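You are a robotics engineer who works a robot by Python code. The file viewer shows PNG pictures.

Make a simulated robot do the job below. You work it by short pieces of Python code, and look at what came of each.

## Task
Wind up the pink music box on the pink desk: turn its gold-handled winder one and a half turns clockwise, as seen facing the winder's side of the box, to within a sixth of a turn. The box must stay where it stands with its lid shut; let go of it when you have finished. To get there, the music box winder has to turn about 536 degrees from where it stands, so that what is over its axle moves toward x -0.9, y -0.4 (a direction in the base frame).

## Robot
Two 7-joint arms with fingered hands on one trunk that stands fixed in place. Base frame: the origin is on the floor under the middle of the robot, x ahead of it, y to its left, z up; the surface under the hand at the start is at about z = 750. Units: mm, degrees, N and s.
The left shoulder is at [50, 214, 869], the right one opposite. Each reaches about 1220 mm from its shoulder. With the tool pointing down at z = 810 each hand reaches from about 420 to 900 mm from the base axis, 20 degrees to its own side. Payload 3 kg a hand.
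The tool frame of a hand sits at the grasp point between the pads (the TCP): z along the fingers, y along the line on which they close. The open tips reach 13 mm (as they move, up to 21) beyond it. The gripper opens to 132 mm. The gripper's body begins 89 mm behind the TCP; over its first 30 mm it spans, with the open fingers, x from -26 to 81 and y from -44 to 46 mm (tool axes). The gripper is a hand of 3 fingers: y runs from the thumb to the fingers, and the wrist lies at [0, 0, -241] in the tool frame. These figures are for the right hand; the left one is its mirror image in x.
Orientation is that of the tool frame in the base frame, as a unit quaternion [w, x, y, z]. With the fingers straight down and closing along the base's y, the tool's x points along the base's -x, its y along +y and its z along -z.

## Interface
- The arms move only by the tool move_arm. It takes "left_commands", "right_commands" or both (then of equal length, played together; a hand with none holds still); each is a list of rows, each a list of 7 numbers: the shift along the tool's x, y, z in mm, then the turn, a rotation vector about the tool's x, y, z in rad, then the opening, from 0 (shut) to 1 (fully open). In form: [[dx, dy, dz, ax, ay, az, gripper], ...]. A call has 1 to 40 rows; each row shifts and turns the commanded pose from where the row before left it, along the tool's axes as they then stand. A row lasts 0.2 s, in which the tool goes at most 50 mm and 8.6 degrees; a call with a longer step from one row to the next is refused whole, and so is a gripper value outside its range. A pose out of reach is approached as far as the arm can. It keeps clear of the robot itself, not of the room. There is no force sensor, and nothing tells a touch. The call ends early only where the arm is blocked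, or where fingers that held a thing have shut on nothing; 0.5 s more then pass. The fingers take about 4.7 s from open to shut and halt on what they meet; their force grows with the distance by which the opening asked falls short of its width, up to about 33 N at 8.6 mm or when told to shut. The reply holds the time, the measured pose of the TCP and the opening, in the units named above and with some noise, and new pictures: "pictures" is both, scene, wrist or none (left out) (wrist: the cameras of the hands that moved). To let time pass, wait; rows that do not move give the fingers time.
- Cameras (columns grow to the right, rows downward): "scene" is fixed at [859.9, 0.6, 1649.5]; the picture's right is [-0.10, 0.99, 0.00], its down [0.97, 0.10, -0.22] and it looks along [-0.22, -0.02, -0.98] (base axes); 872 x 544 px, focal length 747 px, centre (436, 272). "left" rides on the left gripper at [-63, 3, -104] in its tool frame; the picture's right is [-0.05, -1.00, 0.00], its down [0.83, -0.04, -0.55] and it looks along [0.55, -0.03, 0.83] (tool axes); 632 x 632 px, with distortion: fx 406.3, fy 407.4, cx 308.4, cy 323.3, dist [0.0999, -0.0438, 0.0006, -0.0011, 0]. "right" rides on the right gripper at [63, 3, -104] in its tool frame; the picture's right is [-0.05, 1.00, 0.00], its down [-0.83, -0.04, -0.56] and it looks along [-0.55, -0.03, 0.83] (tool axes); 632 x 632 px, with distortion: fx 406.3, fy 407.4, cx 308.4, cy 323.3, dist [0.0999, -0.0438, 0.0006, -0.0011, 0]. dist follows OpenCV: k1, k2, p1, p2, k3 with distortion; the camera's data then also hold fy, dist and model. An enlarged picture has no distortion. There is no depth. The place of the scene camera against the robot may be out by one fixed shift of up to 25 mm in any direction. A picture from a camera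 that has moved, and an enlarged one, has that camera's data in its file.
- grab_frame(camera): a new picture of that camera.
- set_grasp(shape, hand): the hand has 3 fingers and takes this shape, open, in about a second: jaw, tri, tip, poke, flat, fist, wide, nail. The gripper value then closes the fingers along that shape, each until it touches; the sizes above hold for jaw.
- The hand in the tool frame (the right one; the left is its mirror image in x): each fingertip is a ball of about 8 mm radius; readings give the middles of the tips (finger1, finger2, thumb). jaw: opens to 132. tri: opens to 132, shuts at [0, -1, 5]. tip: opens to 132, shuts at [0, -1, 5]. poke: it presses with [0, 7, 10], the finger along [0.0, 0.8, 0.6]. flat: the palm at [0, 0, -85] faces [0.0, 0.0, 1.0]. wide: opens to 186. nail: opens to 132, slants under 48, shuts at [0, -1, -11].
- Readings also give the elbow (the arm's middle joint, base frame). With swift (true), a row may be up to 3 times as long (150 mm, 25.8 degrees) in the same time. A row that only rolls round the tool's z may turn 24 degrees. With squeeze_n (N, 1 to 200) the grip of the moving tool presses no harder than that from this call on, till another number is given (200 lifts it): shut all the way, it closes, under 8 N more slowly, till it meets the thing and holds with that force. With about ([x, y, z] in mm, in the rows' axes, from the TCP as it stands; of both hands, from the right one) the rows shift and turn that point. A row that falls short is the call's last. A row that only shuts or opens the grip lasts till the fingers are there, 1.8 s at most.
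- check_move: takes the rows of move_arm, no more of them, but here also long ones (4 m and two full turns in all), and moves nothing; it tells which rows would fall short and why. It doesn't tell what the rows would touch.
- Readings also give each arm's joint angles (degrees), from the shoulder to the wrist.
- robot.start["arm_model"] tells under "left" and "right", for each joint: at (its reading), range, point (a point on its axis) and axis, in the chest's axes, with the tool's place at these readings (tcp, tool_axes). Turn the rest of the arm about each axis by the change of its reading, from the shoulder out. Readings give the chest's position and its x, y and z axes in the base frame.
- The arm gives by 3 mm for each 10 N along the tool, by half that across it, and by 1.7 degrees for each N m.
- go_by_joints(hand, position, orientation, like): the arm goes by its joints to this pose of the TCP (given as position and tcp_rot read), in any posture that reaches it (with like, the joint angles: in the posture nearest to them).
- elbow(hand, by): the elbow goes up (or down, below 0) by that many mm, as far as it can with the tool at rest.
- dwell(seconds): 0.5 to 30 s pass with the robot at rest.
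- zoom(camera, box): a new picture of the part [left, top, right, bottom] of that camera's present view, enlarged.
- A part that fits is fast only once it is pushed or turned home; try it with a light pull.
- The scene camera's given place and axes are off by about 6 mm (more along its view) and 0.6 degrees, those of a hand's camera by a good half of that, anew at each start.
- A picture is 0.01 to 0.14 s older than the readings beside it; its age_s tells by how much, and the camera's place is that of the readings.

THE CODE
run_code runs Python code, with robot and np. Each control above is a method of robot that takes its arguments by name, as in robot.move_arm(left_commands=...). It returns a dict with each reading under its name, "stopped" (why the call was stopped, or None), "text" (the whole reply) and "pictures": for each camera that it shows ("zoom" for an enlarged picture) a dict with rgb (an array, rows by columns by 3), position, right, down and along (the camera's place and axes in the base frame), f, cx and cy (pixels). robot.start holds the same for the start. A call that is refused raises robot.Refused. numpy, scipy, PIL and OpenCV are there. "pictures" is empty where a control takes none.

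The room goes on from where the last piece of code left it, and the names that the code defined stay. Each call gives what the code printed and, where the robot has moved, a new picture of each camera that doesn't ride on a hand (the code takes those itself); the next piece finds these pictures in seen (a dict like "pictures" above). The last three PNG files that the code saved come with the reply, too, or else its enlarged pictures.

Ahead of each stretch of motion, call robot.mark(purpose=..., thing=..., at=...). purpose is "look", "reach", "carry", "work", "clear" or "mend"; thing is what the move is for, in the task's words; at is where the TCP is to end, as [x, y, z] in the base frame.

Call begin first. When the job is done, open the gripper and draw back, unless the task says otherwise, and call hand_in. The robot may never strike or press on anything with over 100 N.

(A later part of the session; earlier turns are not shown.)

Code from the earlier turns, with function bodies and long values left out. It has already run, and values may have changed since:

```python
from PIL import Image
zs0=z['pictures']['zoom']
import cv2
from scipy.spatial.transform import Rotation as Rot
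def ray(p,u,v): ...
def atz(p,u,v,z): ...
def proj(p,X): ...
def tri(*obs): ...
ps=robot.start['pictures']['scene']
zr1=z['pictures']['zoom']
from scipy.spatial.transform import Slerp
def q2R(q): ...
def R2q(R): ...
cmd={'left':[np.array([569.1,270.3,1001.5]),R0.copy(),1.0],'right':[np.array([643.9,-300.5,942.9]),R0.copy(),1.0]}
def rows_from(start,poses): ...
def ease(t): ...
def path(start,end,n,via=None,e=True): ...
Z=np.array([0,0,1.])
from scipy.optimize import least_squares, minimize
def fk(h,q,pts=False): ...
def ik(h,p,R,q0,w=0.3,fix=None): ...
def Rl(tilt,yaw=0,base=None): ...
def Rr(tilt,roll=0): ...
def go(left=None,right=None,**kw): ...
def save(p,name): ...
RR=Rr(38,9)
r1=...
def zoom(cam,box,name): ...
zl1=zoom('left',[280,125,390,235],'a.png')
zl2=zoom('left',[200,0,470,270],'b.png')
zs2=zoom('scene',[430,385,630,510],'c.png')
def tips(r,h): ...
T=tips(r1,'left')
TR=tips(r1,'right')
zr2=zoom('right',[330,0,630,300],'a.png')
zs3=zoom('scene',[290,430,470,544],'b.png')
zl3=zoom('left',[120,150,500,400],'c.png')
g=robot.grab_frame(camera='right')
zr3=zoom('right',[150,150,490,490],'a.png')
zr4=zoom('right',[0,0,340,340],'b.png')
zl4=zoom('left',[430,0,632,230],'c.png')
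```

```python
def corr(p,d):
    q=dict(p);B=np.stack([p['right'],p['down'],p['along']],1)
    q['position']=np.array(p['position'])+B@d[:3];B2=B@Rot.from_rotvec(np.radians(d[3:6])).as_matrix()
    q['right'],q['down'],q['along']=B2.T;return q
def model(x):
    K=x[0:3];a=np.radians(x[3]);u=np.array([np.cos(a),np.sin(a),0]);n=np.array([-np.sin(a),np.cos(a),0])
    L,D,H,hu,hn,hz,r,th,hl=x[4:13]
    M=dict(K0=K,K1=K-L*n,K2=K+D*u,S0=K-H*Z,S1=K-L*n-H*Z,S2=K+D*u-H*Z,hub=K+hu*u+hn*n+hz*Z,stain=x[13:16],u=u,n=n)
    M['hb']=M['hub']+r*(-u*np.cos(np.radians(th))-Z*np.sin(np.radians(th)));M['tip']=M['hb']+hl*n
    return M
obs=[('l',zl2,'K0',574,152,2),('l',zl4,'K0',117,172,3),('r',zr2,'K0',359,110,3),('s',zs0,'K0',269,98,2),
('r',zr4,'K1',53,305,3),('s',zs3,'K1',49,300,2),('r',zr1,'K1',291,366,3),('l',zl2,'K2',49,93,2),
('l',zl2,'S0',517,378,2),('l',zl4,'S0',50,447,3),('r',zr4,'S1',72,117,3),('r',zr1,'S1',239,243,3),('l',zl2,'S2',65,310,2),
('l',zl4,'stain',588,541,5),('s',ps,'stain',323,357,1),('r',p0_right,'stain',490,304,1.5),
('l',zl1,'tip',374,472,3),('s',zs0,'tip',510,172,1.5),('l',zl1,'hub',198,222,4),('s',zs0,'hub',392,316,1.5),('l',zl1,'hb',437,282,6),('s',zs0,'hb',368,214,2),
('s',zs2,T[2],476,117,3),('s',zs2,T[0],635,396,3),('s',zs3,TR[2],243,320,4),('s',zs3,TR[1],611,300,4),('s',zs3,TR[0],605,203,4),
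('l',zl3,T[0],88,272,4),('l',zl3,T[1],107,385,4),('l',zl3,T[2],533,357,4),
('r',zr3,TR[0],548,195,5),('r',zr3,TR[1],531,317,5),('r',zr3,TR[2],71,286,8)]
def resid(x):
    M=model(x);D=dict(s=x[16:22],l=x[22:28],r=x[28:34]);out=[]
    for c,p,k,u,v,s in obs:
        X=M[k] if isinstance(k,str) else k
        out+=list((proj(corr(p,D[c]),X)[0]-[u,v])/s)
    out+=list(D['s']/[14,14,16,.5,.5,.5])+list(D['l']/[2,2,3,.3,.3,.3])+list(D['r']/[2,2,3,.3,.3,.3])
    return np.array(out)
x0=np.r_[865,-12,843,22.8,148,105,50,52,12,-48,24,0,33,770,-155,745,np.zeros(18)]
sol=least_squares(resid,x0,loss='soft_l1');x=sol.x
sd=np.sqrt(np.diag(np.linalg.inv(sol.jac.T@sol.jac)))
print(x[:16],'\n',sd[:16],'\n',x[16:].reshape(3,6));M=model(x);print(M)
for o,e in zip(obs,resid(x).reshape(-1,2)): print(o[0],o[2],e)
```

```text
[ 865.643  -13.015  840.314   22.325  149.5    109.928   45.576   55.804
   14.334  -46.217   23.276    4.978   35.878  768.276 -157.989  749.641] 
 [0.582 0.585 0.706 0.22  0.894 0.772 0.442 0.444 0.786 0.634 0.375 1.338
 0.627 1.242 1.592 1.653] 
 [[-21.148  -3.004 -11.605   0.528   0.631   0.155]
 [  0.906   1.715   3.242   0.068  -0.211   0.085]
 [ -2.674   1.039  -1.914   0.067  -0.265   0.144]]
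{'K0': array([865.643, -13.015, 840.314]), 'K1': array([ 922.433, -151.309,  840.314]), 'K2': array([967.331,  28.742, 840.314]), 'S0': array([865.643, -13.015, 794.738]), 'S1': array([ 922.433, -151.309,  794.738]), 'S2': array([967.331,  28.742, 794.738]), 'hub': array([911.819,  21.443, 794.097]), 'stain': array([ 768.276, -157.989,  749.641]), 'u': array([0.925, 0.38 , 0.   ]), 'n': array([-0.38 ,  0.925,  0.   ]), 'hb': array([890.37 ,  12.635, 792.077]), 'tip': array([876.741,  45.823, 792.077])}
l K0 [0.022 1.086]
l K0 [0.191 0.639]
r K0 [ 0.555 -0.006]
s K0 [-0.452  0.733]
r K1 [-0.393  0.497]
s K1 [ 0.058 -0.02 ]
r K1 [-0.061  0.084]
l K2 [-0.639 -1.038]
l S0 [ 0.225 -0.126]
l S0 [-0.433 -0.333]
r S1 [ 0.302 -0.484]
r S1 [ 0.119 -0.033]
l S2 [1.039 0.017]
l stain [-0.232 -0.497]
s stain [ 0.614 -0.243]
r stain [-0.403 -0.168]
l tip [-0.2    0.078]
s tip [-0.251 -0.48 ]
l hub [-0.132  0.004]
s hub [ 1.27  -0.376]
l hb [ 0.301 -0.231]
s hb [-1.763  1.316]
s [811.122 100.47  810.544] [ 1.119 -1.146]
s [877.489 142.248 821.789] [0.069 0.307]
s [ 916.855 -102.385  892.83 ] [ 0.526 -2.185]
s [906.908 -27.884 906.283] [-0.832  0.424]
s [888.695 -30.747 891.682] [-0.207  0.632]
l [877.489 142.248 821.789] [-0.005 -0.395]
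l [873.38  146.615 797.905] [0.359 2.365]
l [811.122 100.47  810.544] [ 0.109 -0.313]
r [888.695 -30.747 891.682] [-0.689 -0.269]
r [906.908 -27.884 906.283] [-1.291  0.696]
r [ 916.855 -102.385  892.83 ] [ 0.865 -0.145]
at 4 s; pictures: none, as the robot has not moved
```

```python
Ds,Dl,Dr=x[16:22],x[22:28],x[28:34];U=M['u'];N=M['n']
def onplane(p,u,v,P0,nn):
    o,d=ray(p,u,v);return o+d*((P0-o)@nn)/(d@nn)
print('lid far edge',onplane(corr(zr3,Dr),300,243,M['K2']-1*U,U),onplane(corr(zr3,Dr),450,214,M['K2']-1*U,U))
print('lid side edge',onplane(corr(zr2,Dr),320,322,M['K2']-2*N,N))
print('lid corner',onplane(corr(zl2,Dl),572,116,M['K2']-2*N,N))
# refine handle end centre from the silhouette
RA=np.stack([-Z,U,-N],1)
G=np.array([0,2.4,4.5])
for tilt,yaw in[(0,0),(5,5),(7,7),(8,8),(10,10)]:
  for rr in(25,38):
    R=Rl(tilt,yaw);Cc=M['hub']+21*N-R@G
    P=path(cmd['left'],[Cc-rr*U,R,0.4],5)
    P+=[[Cc+rr*(-U*np.cos(t)-Z*np.sin(t)),R,0.3] for t in np.linspace(0,2*np.pi,25)]
    print(tilt,yaw,rr,robot.check_move(left_commands=rows_from(cmd['left'],P))['text'].split('\n')[0])
def overlay(p,curves,name):
    im=p['rgb'].copy()
    for c in curves:
        uv=proj(p,c);cv2.polylines(im,[np.round(uv*16).astype(np.int32)],False,(255,0,0),1,cv2.LINE_AA,4)
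    Image.fromarray(im).save(name)
def circ(c,r): return np.array([c+r*(U*np.cos(t)+Z*np.sin(t)) for t in np.linspace(0,2*np.pi,50)])
cs=[circ(M['hub'],8),circ(M['hub']-14.3*N,8),circ(M['hb'],9),circ(M['tip'],9)]
overlay(corr(zl1,Dl),cs,'a.png');overlay(corr(zs0,Ds),cs,'b.png');overlay(corr(zr2,Dr),cs,'c.png')
```

```text
lid far edge [994.526 -40.115 848.471] [977.556   1.209 848.205]
lid side edge [892.769  -4.038 851.236]
lid corner [868.308 -14.083 846.165]
0 0 25 every row is in reach
0 0 38 left hand would fall short: row 15, 16 (row 15: joint 2 at its end (1 is at the shoulder); short by 5.0 mm and 0.0 degrees; another posture of the arm reaches the last pose)
5 5 25 every row is in reach
5 5 38 every row is in reach
7 7 25 every row is in reach
7 7 38 every row is in reach
8 8 25 every row is in reach
8 8 38 every row is in reach
10 10 25 every row is in reach
10 10 38 every row is in reach
at 4 s; pictures: scene, a.png, b.png, c.png
```

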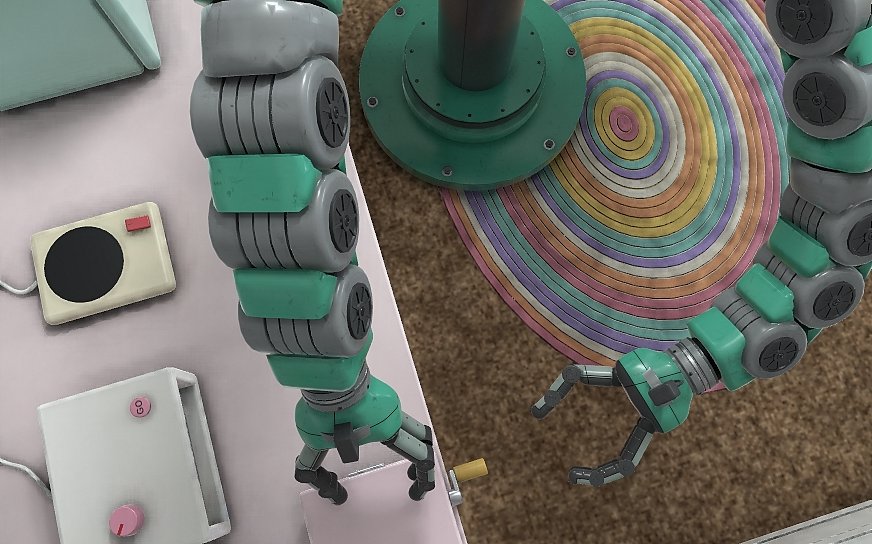

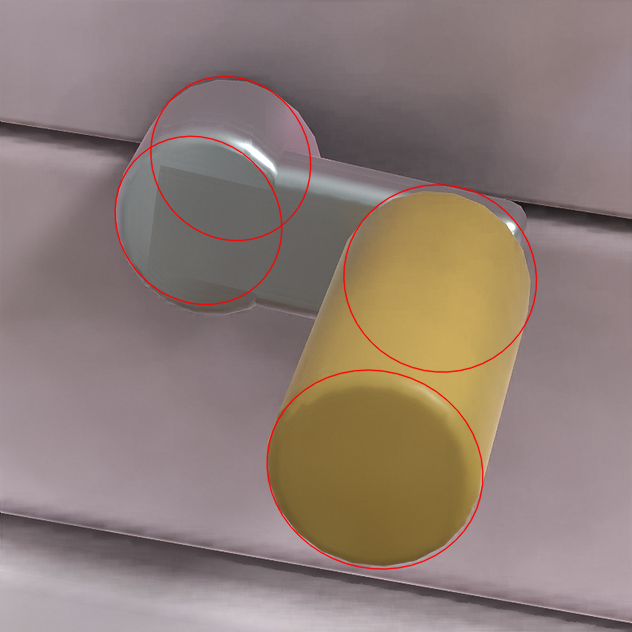

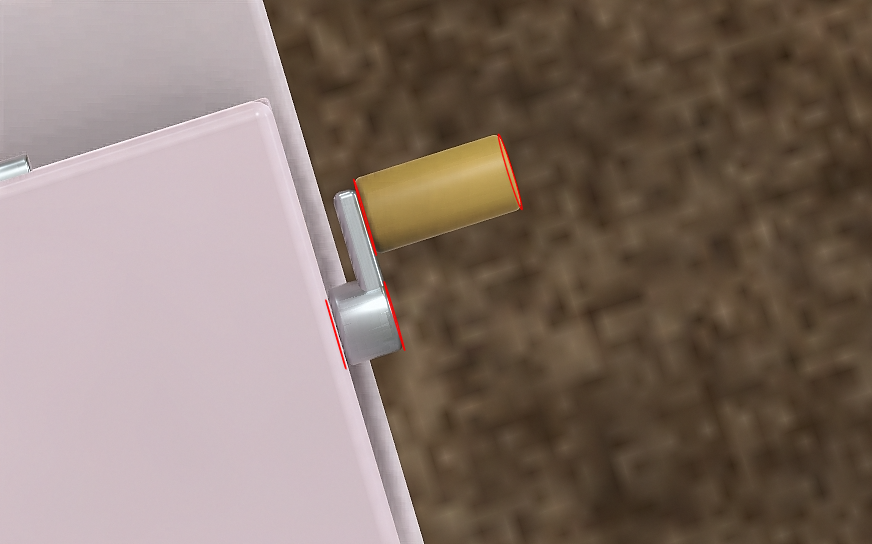

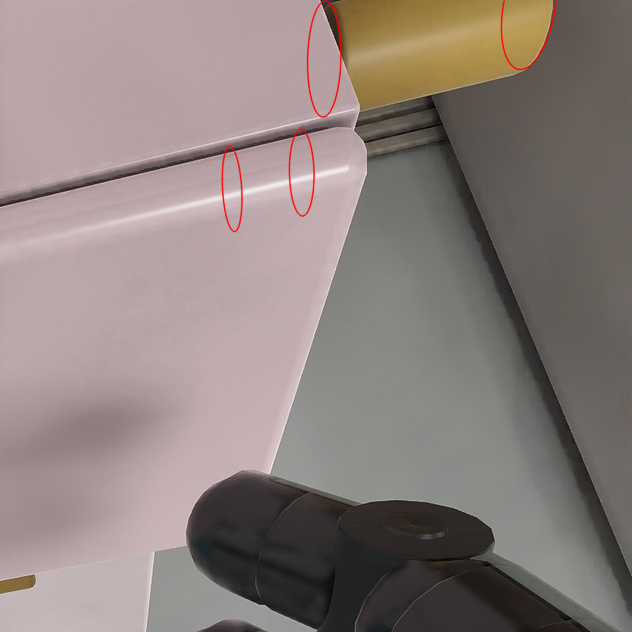

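```python
RL=Rl(5,5)
hg=M['tip']-15*N
pl=hg-RL@G-np.array([0.4,-0.2,-0.3])
pr=M['K0']+53*U-75*N;pr[2]=863.0
def path2(start,end,ts,via):
    p,R,g=start;p2,R2,g2=end;sl=Slerp([0,1],Rot.from_matrix([R,R2]))
    return [[(1-t)**2*p+2*t*(1-t)*np.array(via)+t*t*p2,sl(t).as_matrix(),g+(g2-g)*t] for t in ts]
ts=[.1,.24,.4,.55,.68,.79,.87,.93,.975,1]
print(robot.check_move(right_commands=rows_from(cmd['right'],path2(cmd['right'],[pr,RR,0.5],ts,pr+Z*32)))['text'])
robot.mark(purpose='reach',thing='gold-handled winder (left hand), with the right hand steadying the music box by its lid',at=pl.tolist())
r2=go(left=path2(cmd['left'],[pl,RL,0.25],ts,pl+N*50),right=path2(cmd['right'],[pr,RR,0.5],ts,pr+Z*32),pictures='both')
save(r2['pictures']['left'],'a.png');save(r2['pictures']['right'],'b.png')
zs4=zoom('scene',[400,430,540,544],'c.png')
print(tips(r2,'right'))
```

```text
every row is in reach
right fingertips at the last pose, as now bent (base frame): [[927.0, -25.0, 855.0], [945.0, -21.0, 870.0], [957.0, -100.0, 855.0]]
t 6.7 stopped None
left [879.8, 35.5, 792.1] err [ 1.951  0.472 -0.669] rot [-0.003 -0.159  0.129] open 32.5 [[-11.8, 23.6, 4.6], [11.7, 24.0, 4.5], [0.7, -26.7, 4.7]] [-22.8, 30.2, 23.2, 9.9, 89.0, 28.1, -39.9]
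right [943.1, -62.3, 867.3] err [-0.06  -0.039  4.3  ] rot [-0.623 -0.266 -0.309] open 65.0 [[11.8, 40.8, 5.0], [-12.3, 41.4, 5.1], [-0.1, -41.7, 4.2]] [-31.5, 22.2, 17.9, 8.3, 4.8, 14.0, -112.5]
[[ 926.019  -23.854  859.616]
 [ 944.622  -19.403  874.288]
 [ 956.605 -101.392  860.523]]
at 7 s; pictures: scene, a.png, b.png, c.png
```

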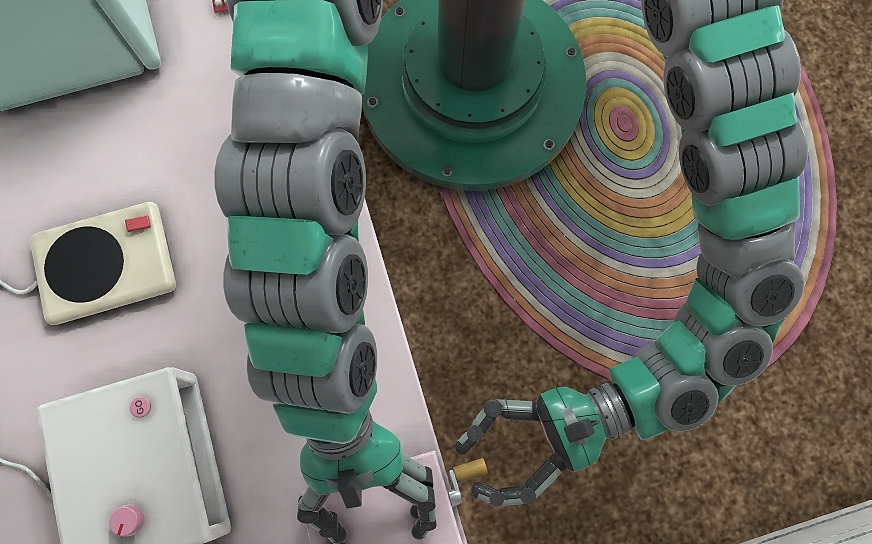

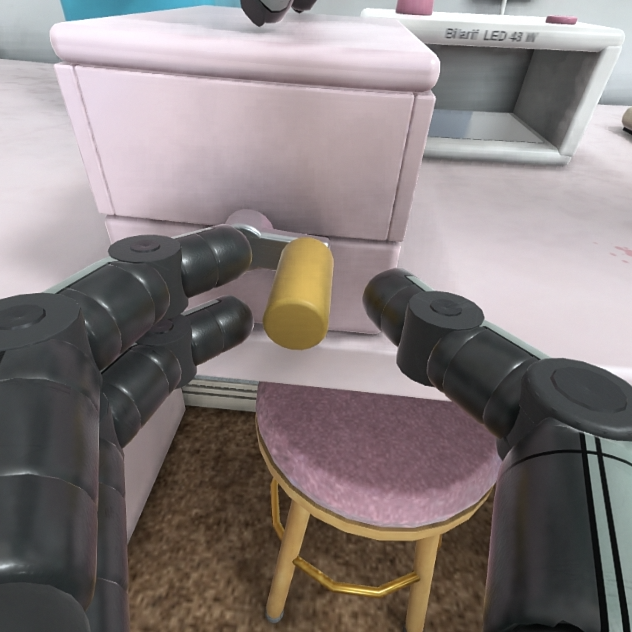

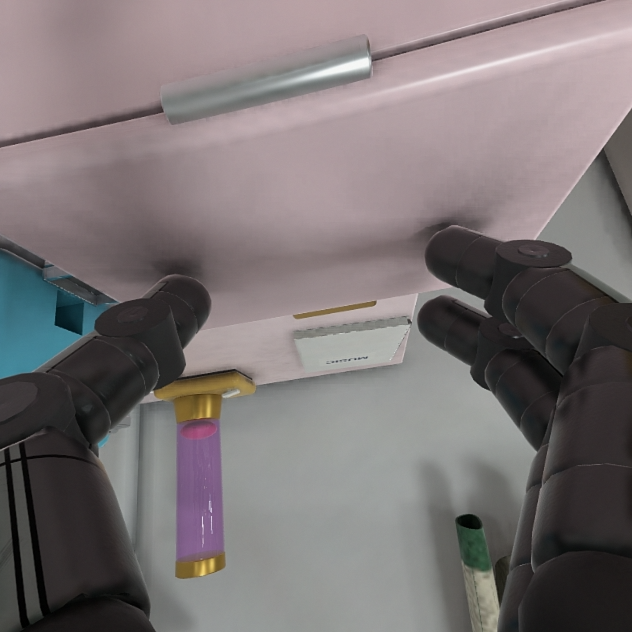

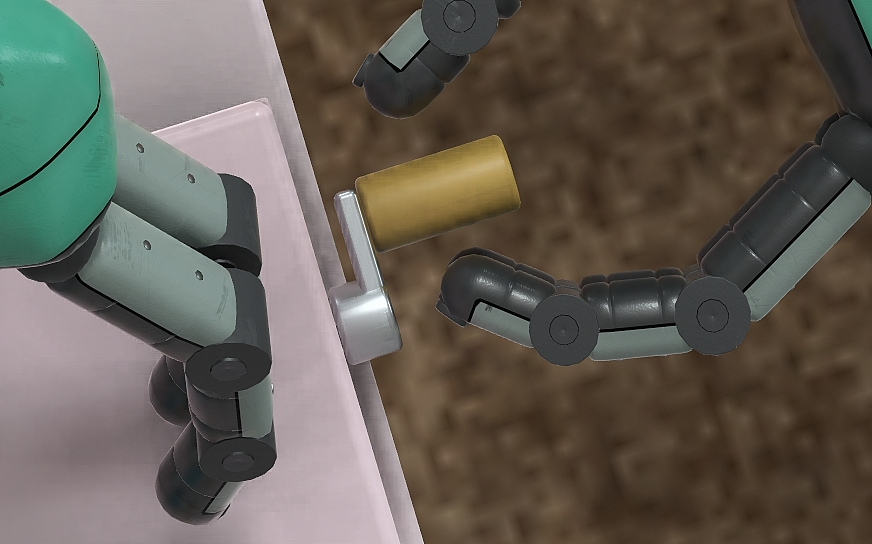

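```python
zl5=zoom('left',[180,170,430,420],'a.png')
T2=tips(r2,'left')
def ball(p,c,r): return np.array([c+r*(p['right']*np.cos(t)+p['down']*np.sin(t)) for t in np.linspace(0,2*np.pi,50)])
overlay(corr(zl5,Dl),cs+[ball(zl5,t,8) for t in T2],'a.png')
overlay(corr(zs4,Ds),cs+[ball(zs4,t,8) for t in T2],'b.png')
overlay(corr(r2['pictures']['left'],Dl),cs+[np.array([M[k] for k in('K0','K2','S2','S0','K0')])],'c.png')
B=np.stack([U,N,Z],1)
print((T2-M['tip'])@B)
```

```text
[[ 22.886 -14.178  11.442]
 [ 23.153 -12.028 -11.961]
 [-27.269 -17.702  -1.143]]
at 7 s; pictures: a.png, b.png, c.png
```

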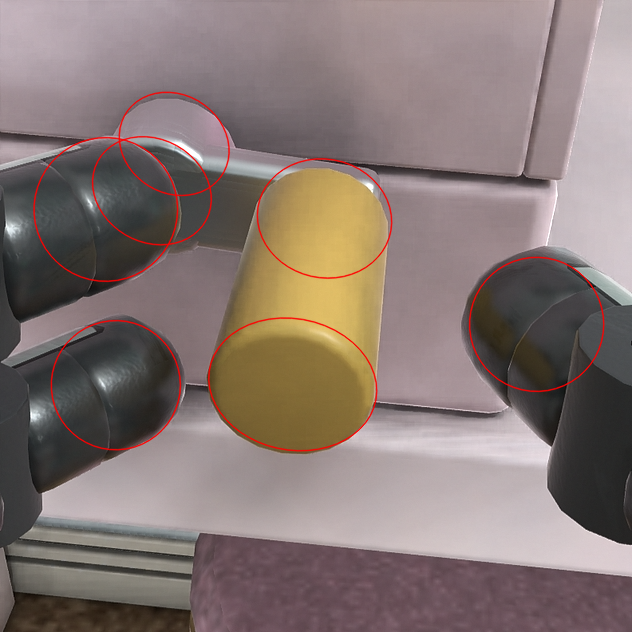

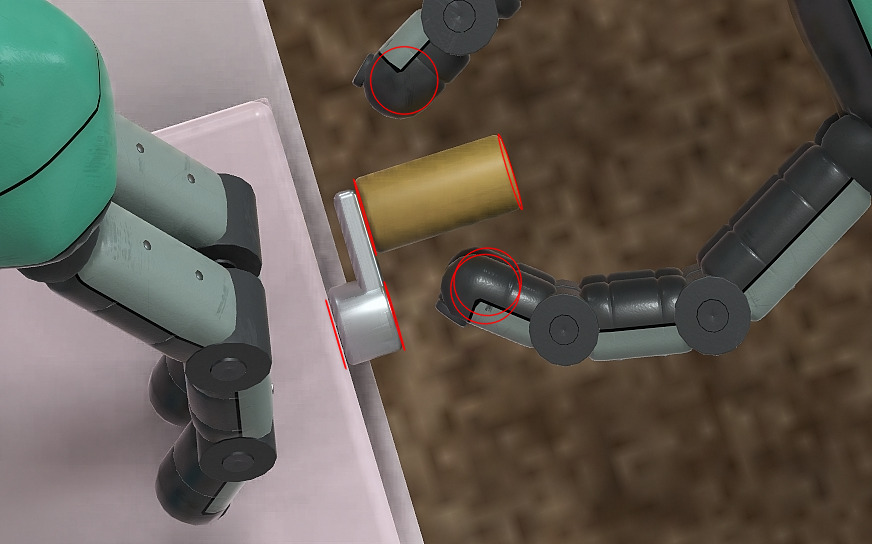

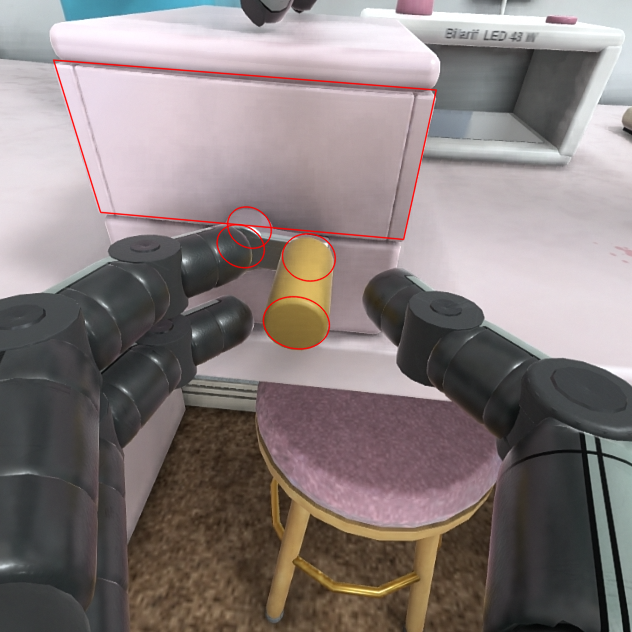

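```python
robot.mark(purpose='reach',thing='gold-handled winder',at=cmd['left'][0].tolist())
r3=go(left=[[cmd['left'][0],RL,0.0]],squeeze_n=14,pictures='wrist')
zl6=zoom('left',[180,170,430,420],'a.png');zs5=zoom('scene',[400,430,540,544],'b.png')
print((tips(r3,'left')-M['tip'])@B)
```

```text
t 8.4 stopped None
left [879.9, 35.2, 792.2] err [ 2.051  0.172 -0.569] rot [ 0.104 -0.133  0.101] open 9.5 [[-12.1, 12.1, 4.5], [11.7, 11.1, 4.7], [0.1, -12.8, 3.1]] [-22.8, 30.2, 23.2, 9.9, 89.0, 28.1, -39.9]
right [943.0, -62.3, 867.4] err [-0.16  -0.039  4.4  ] rot [-0.839 -0.292 -0.381] open 65.6 [[11.8, 40.8, 5.0], [-12.3, 41.4, 5.1], [-0.1, -41.7, 4.2]] [-31.6, 22.2, 17.9, 8.3, 4.5, 13.9, -112.3]
[[ 11.398 -15.476  11.817]
 [ 10.303 -13.678 -11.912]
 [-13.588 -15.232  -0.286]]
at 8 s; pictures: scene, a.png, b.png
```

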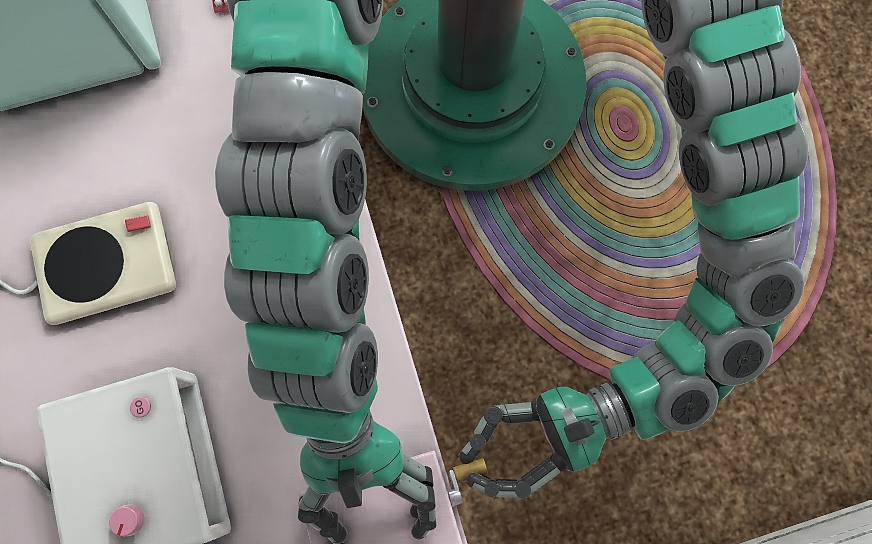

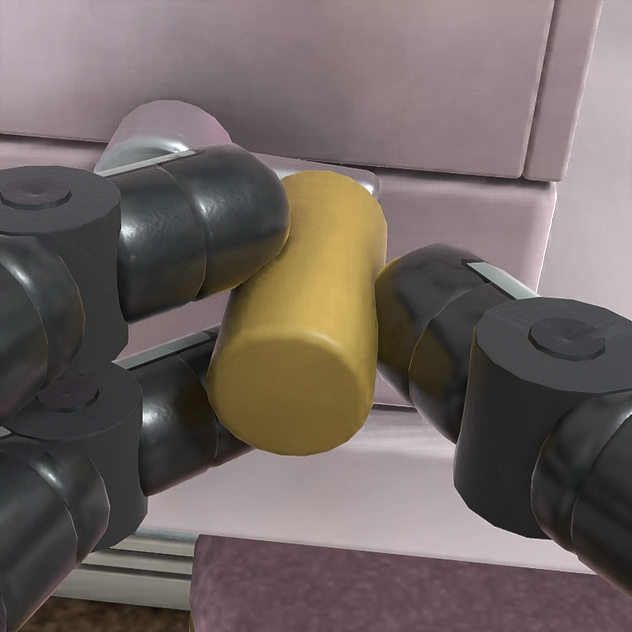

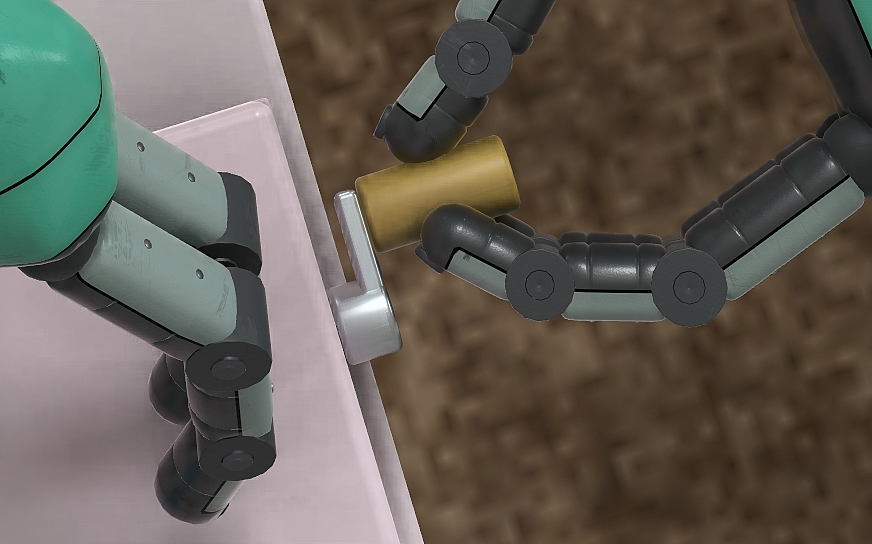

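```python
rc=23.6;t0=4.5
def e(t): t=np.radians(t);return -U*np.cos(t)-Z*np.sin(t)
Cc=cmd['left'][0]-rc*e(t0)
def arc(ts): return [[Cc+rc*e(t),RL,0.0] for t in ts]
ts=list(np.linspace(10,174,14))+[180]
robot.mark(purpose='work',thing='gold-handled winder',at=(Cc+rc*e(540)).tolist())
r4=go(left=arc(ts),pictures='wrist')
save(r4['pictures']['left'],'a.png');zs6=zoom('scene',[400,430,540,544],'b.png')
print((tips(r4,'left')-(M['hub']+35.9*N+rc*e(180)))@B)
```

```text
t 12.0 stopped None
left [920.3, 52.1, 789.4] err [-1.144 -0.83  -5.221] rot [-0.145  0.405 -0.096] open 6.2 [[-11.9, 15.4, 7.6], [12.1, -0.9, 0.4], [-0.2, -10.8, 3.7]] [-12.1, 32.5, 15.6, 6.4, 93.4, 27.4, -31.2]
right [945.0, -61.2, 868.5] err [1.84  1.061 5.5  ] rot [-0.183 -0.25  -0.153] open 66.7 [[11.9, 41.2, 5.4], [-12.3, 41.4, 5.1], [-0.4, -41.9, 3.9]] [-31.3, 22.3, 17.9, 8.1, 6.0, 14.1, -113.4]
[[ 12.054 -18.027   6.372]
 [ -5.153 -10.181 -16.778]
 [-14.554 -15.375  -4.743]]
at 12 s; pictures: scene, a.png, b.png
```

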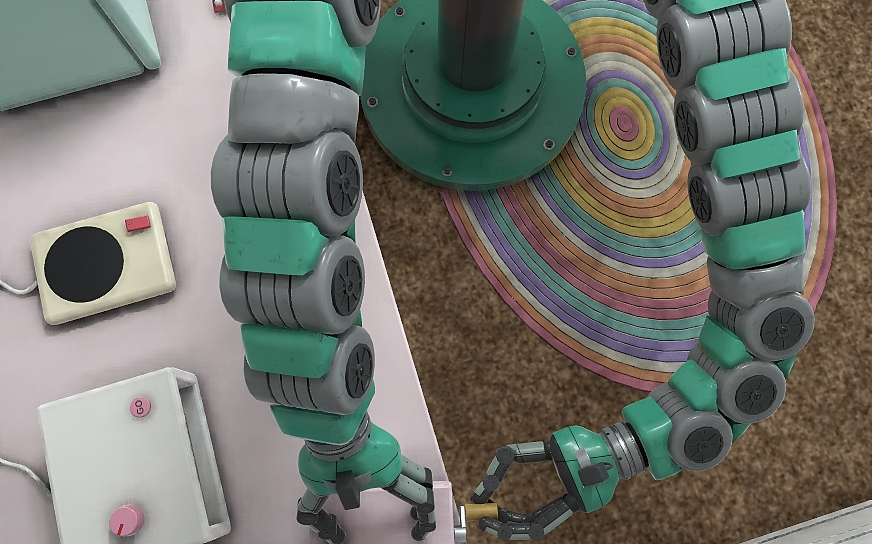

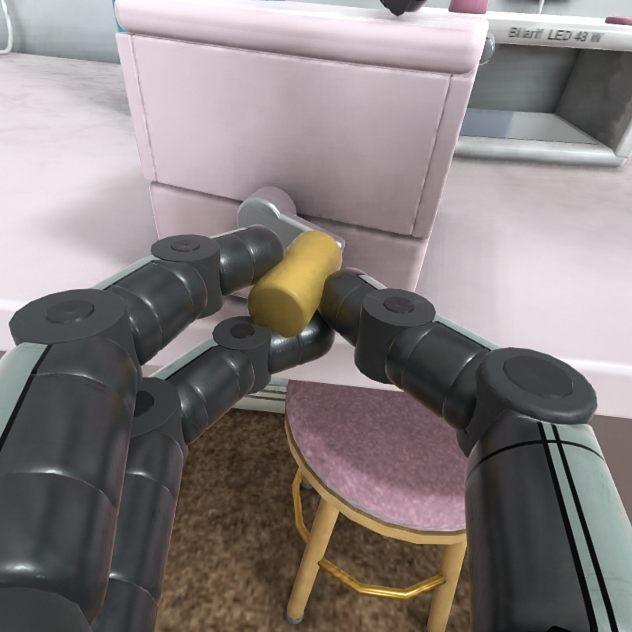

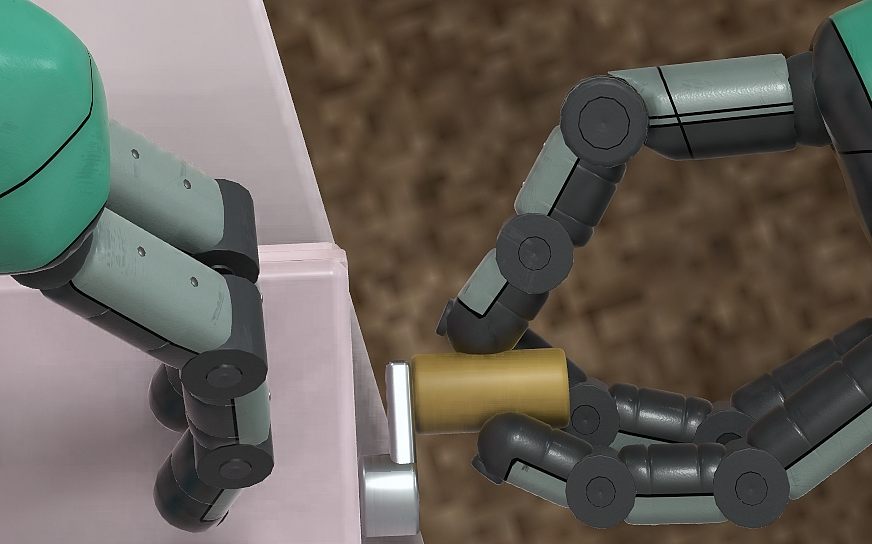

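```python
zl7=zoom('left',[100,0,500,400],'a.png')
zl8=zoom('left',[210,170,390,350],'b.png')
pr4=robot.grab_frame(camera='right')['pictures']['right'];save(pr4,'c.png')
```

```text
at 12 s; pictures: a.png, b.png, c.png
```

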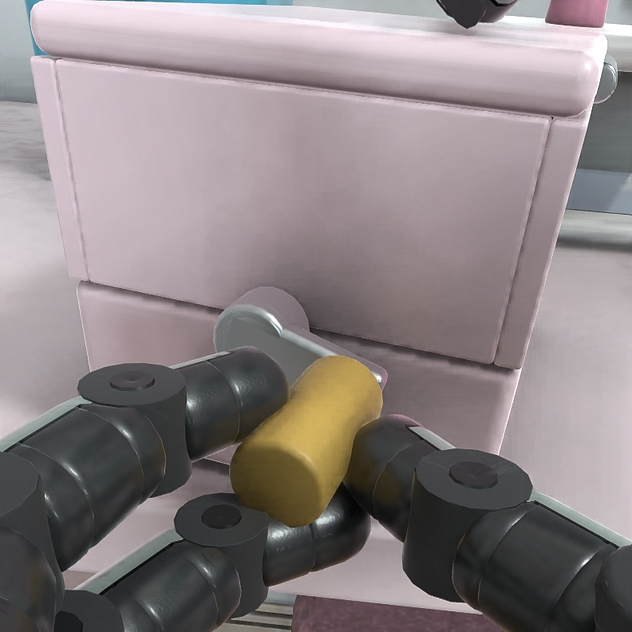

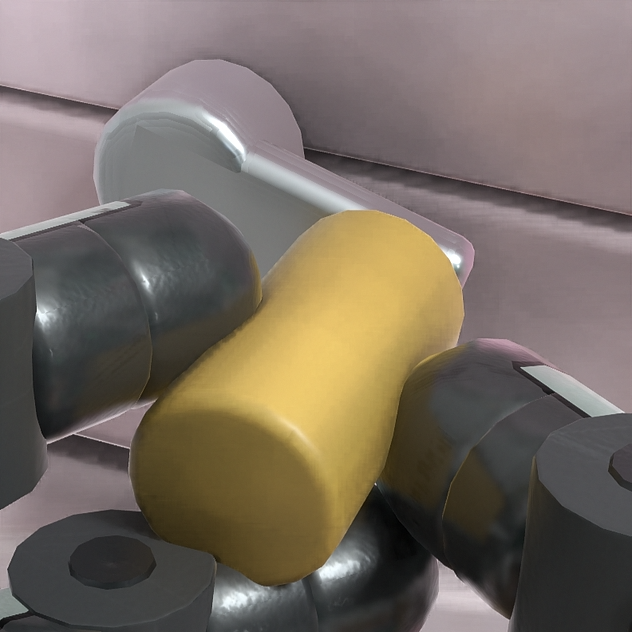

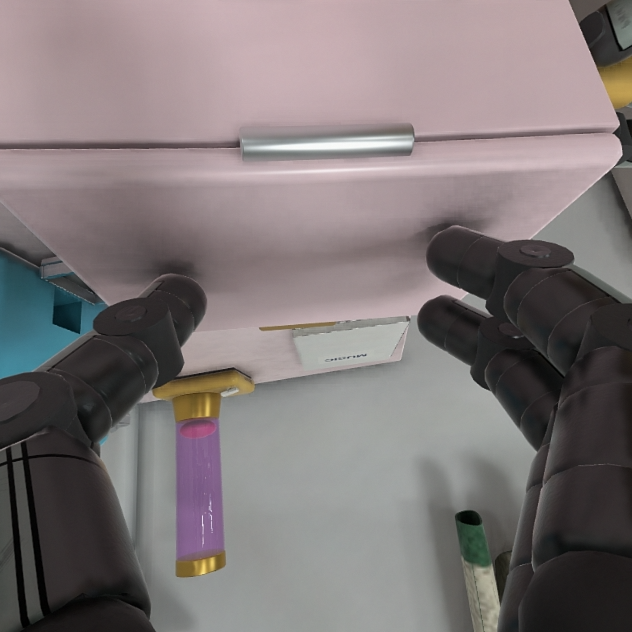

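```python
LB,DB,HB=x[4:7];HUB=np.array(x[7:10]);K00=M['K0'].copy();ZD=749.6
def local(th):
    hb=HUB+23.4*np.array([-np.cos(np.radians(th)),0,-np.sin(np.radians(th))]);h=ZD-K00[2]
    return dict(K0=[0,0,0],K1=[0,-LB,0],K2=[DB,0,0],K3=[DB,-LB,0],S0=[0,0,-HB],S1=[0,-LB,-HB],S2=[DB,0,-HB],hub=HUB,hb=hb,tip=hb+[0,35.5,0],
      B0=[0,0,h],B1=[0,-LB,h],B2=[DB,0,h],B3=[DB,-LB,h],cen=[DB/2,-LB/2,h],**HN)
h1=tri((corr(zs3,Ds),457,163),(corr(zr4,Dr),579,184),(corr(zl4,Dl),131,89));h2=tri((corr(zs3,Ds),285,216),(corr(zr4,Dr),343,238));print(h1,h2)
HN=dict(h1=(h1[0]-K00)@B,h2=(h2[0]-K00)@B);print(HN)
def boxpts(y):
    R=B@Rot.from_rotvec(np.radians(y[3:6])).as_matrix()
    return {k:K00+B@y[:3]+R@np.array(v) for k,v in local(y[6]).items()},R
def fitbox(ob,y0,flat=False):
    D=dict(s=Ds,l=Dl,r=Dr)
    def f(y):
        P,_=boxpts(y)
        r=[(proj(corr(p,D[c]),P[k])[0]-[u,v])/s for c,p,k,u,v,s in ob]
        if flat: r.append([y[2]/.2,y[3]/.1,y[4]/.1,0])
        return np.concatenate(r)
    s=least_squares(f,y0,loss='soft_l1');P,R=boxpts(s.x)
    print('shift(U,N,Z)',s.x[:3],'rot',s.x[3:6],'crank',s.x[6],'res',np.abs(s.fun).reshape(-1,2).max(1).round(1))
    print('centre moved',(P['cen']-boxpts(np.zeros(7))[0]['cen'])@B,'feet',[round(P[k][2]-ZD,1) for k in('B0','B1','B2','B3')])
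    return s.x,P,R
y4,P4,RB4=fitbox([('l',zl7,'K0',589,121,2),('l',zl7,'K2',30,56,2),('l',zl7,'S0',522,369,2),('l',zl7,'S2',69,277,2),('l',zl8,'hub',171,176,5),('l',zl8,'tip',234,492,6),
 ('s',zs6,'tip',568,387,2),('s',zs6,'hb',414,394,2),('s',zs6,'hub',419,499,2),('r',pr4,'K0',618,124,2),('r',pr4,'h1',413,139,2),('r',pr4,'h2',241,144,2)],[35,0,0,0,0,-14,25])
print((P4['tip']-M['tip'])@B)
```

```text
(array([884.798, -64.649, 842.28 ]), [np.float64(0.3832953789123416), np.float64(0.5267786275325093), np.float64(0.36959136159064737)]) (array([ 899.53 , -101.316,  842.82 ]), [np.float64(0.20382895480132066), np.float64(0.20382895480128102)])
{'h1': array([ -1.895, -55.04 ,   1.966]), 'h2': array([ -2.195, -94.555,   2.506])}
shift(U,N,Z) [38.244  6.578  2.33 ] rot [  0.962  -0.38  -13.625] crank 15.072672929524172 res [0.9 1.1 0.8 0.4 2.5 1.9 1.4 0.4 0.7 2.3 1.2 0.7]
centre moved [19.87  -2.82   1.295] feet [np.float64(2.3), np.float64(-0.3), np.float64(2.8), np.float64(0.2)]
[50.085 -2.204 -0.707]
at 12 s; pictures: none, as the robot has not moved
```

```python
free=np.array([2.0,0.3,-0.6])
defl=np.array(r4['left_position'])-cmd['left'][0]-free
def gp(y):
    P,R=boxpts(y);return P['tip']-15*R[:,1]
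base=cmd['left'][0]+defl-gp(y4)
def yb(s): return np.array([y4[0]*s,y4[1]*s,0,0,0,y4[5]*s,y4[6]])
p1=base+gp(yb(1))
PL=[[(cmd['left'][0]+p1)/2,RL,0],[p1,RL,0]]
for s in np.linspace(1,0,11)[1:]:
    PL.append([base+gp(yb(s))-2.0*U,RL,0])
print((np.array([p[0] for p in PL])-cmd['left'][0])@B)
pr_light=cmd['right'][0]+Z*3
PR=[[cmd['right'][0],RR,0.5]]*2+[[pr_light,RR,0.5]]*10
robot.mark(purpose='mend',thing='pink music box',at=PL[-1][0].tolist())
r5=go(left=PL,right=PR,squeeze_n=20,pictures='wrist')
zl9=zoom('left',[40,0,460,420],'a.png');zs7=zoom('scene',[400,430,540,544],'b.png');save(r5['pictures']['right'],'c.png')
```

```text
[[ -1.891  -0.337  -3.859]
 [ -3.782  -0.674  -7.718]
 [-10.237  -0.377  -7.718]
 [-14.714  -0.094  -7.718]
 [-19.214   0.172  -7.718]
 [-23.735   0.422  -7.718]
 [-28.278   0.655  -7.718]
 [-32.841   0.871  -7.718]
 [-37.426   1.069  -7.718]
 [-42.03    1.248  -7.718]
 [-46.654   1.409  -7.718]
 [-51.297   1.551  -7.718]]
t 14.6 stopped None
left [874.5, 35.7, 786.3] err [ 1.098  0.821 -0.603] rot [-0.249 -0.117  0.47 ] open 5.4 [[-11.3, 14.1, 6.0], [12.5, -3.2, -0.3], [0.3, -10.5, 4.1]] [-17.6, 29.5, 20.1, 11.5, 89.5, 27.4, -44.3]
right [943.9, -62.1, 867.8] err [0.74  0.161 1.8  ] rot [-0.255 -0.009 -0.038] open 65.9 [[11.9, 41.3, 4.9], [-12.3, 41.4, 5.1], [0.6, -41.9, 3.9]] [-31.2, 22.2, 17.9, 8.1, 5.6, 14.3, -113.1]
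at 15 s; pictures: scene, a.png, b.png, c.png
```

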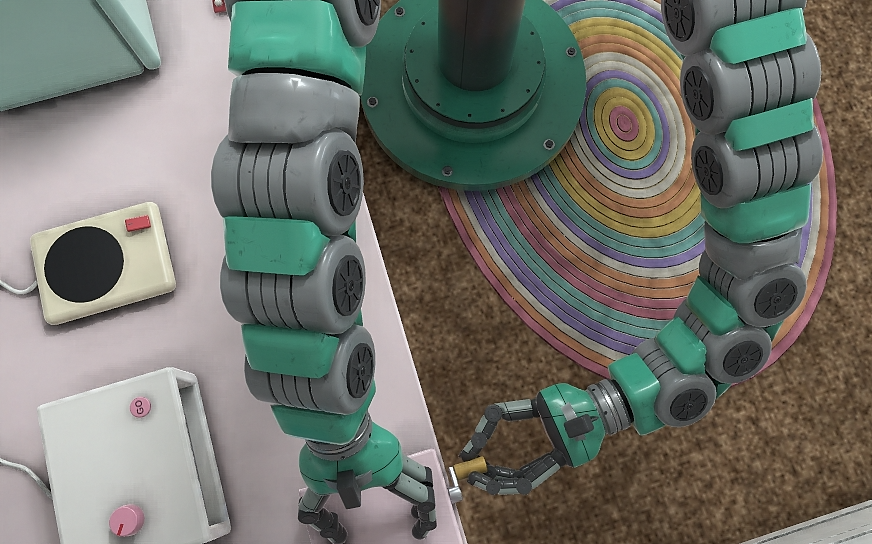

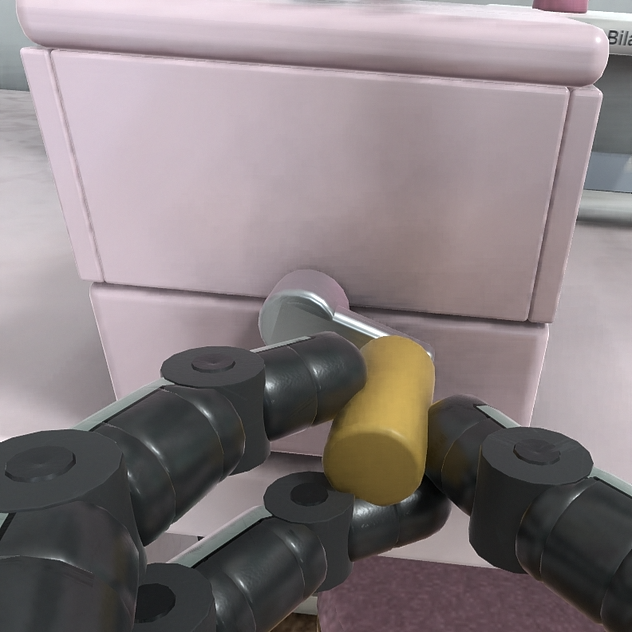

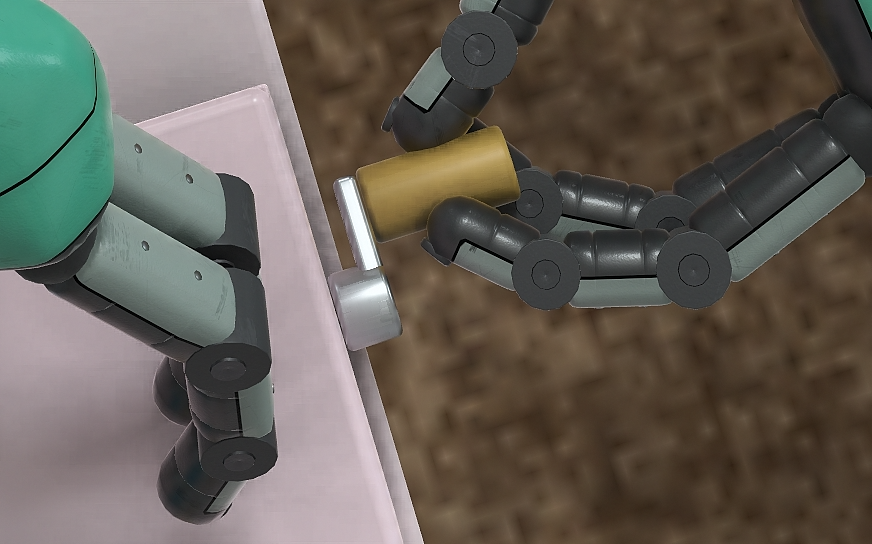

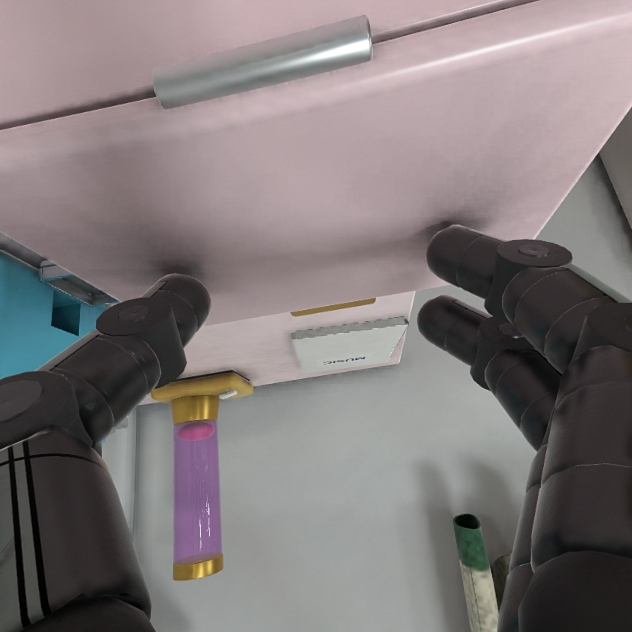

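```python
pr5=r5['pictures']['right']
y5,P5,RB5=fitbox([('l',zl9,'K0',603,90,2),('l',zl9,'K2',20,47,2),('l',zl9,'S0',553,322,2),('l',zl9,'S2',80,279,2),('l',zl9,'hub',297,326,4),('l',zl9,'tip',371,467,4),
 ('s',zs7,'K0',267,84,2),('s',zs7,'tip',509,162,2),('s',zs7,'hb',367,205,2),('s',zs7,'hub',393,302,2),('r',pr5,'h1',369,37,3),('r',pr5,'h2',157,88,3)],[0,0,0,0,0,0,20],flat=True)
zl10=zoom('left',[240,260,340,360],'a.png')
def Rroll(phi,tilt=0,yaw=0):  # phi: clockwise roll about the axle
    return Rot.from_rotvec(-N*np.radians(phi)).as_matrix()@Rl(tilt,yaw)
hubc=P5['hub']+20.5*N
G=np.array([0,1.5,4.5])
def pose(t,phi,g=0,out=0):
    R=Rroll(phi);return [hubc+rc*e(t)-R@G+out*N-free,R,g]
for sgn in(1,-1):
    P=[pose(20,sgn*ph,0.3) for ph in range(0,300,10)]
    print(sgn,robot.check_move(left_commands=rows_from(cmd['left'],P))['text'].split('\n')[0])
P=[pose(t,0) for t in range(20,390,10)]
print(robot.check_move(left_commands=rows_from(cmd['left'],P))['text'].split('\n')[0])
```

```text
shift(U,N,Z) [-3.116  0.382 -0.338] rot [0.009 0.064 0.232] crank 19.640235603785683 res [3.5 2.7 0.6 0.3 0.8 0.6 0.6 1.8 1.9 0.6 4.9 3.6 1.7 0.6]
centre moved [-2.915  0.619 -0.411] feet [np.float64(-0.3), np.float64(-0.4), np.float64(-0.5), np.float64(-0.5)]
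1 left hand would fall short: row 17, 18, 19, 20, 21, 22, 23, 24, 25, 26, 27, 28, 29, 30 (row 17: joint 2, 7 at its end (1 is at the shoulder); short by 2.0 mm and 11.0 degrees; another posture of the arm reaches the last pose)
-1 left hand would fall short: row 23, 24, 25, 26, 27, 28, 29, 30 (row 23: joint 7 at its end (1 is at the shoulder); short by 1.0 mm and 3.0 degrees; another posture of the arm reaches the last pose)
every row is in reach
at 15 s; pictures: scene, a.png
```

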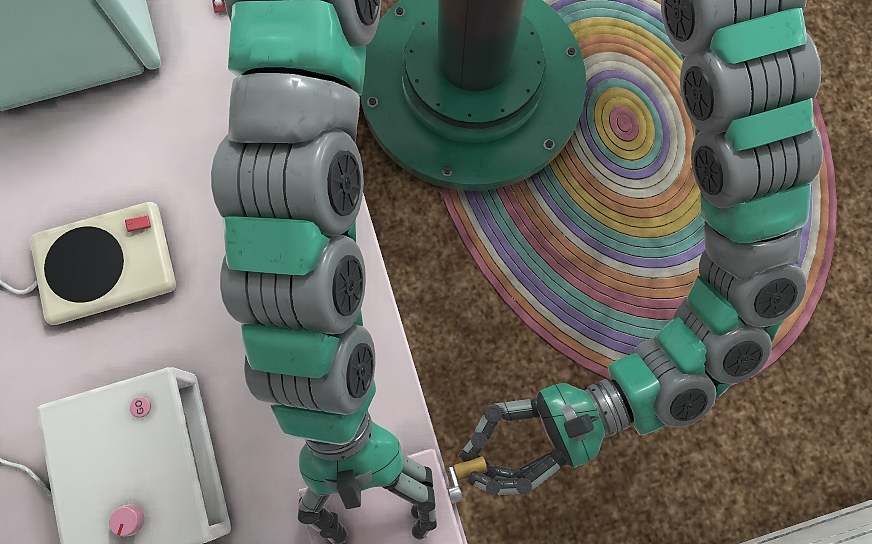

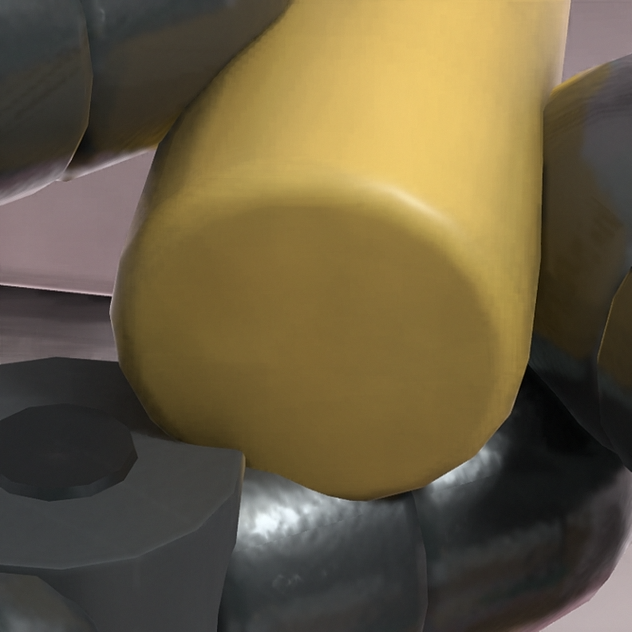

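```python
free=np.array([1.5,0.4,-0.6]);G=np.array([0,0.7,4.5])
hub5=M['hub']-3.1*U+0.9*N;hub5[2]=793.9
hubc=hub5+20.5*N
t1=19.6
c0=cmd['left']
PL=[[c0[0]-2*Z,c0[1],0.22],[c0[0]-2.3*Z,c0[1],0.22],[c0[0]-1.5*Z,c0[1],0.22]]
PL+=path(PL[-1],pose(t1,-70,0.22),10,e=False)
PL+=[pose(t1,-70,0.22),pose(t1,-70,0.0)]
pr_firm=pr.copy();pr_firm[2]=861.0
PR=[[cmd['right'][0]+(pr_firm-cmd['right'][0])*min(1,(i+1)/3),RR,0.5] for i in range(len(PL))]
chk=robot.check_move(left_commands=rows_from(cmd['left'],PL+[pose(t,t-90) for t in range(30,231,10)]))['text'];print(chk)
if chk.startswith('every'):
    robot.mark(purpose='mend',thing='gold-handled winder',at=PL[-1][0].tolist())
    r6=go(left=PL,right=PR,squeeze_n=18,pictures='wrist')
    save(r6['pictures']['left'],'a.png');zs8=zoom('scene',[400,430,540,544],'b.png')
```

```text
every row is in reach
left fingertips at the last pose, as now bent (base frame): [[898.0, 38.0, 811.0], [922.0, 54.0, 818.0], [922.0, 50.0, 804.0]]
t 19.9 stopped None
left [877.7, 36.6, 787.0] err [ 0.874  1.312 -0.241] rot [-0.009 -0.013  0.276] open 10.2 [[-11.7, 8.2, 5.4], [12.9, 5.9, 4.0], [0.0, -16.9, 3.0]] [-1.0, 31.1, 8.5, 10.0, 95.2, 28.6, 26.7]
right [943.7, -60.8, 866.5] err [0.54  1.461 5.5  ] rot [-0.708 -0.179 -0.084] open 65.9 [[11.9, 41.3, 4.9], [-12.3, 41.4, 5.1], [0.6, -41.9, 3.9]] [-31.2, 22.2, 17.8, 8.3, 5.2, 14.0, -113.0]
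at 20 s; pictures: scene, a.png, b.png
```

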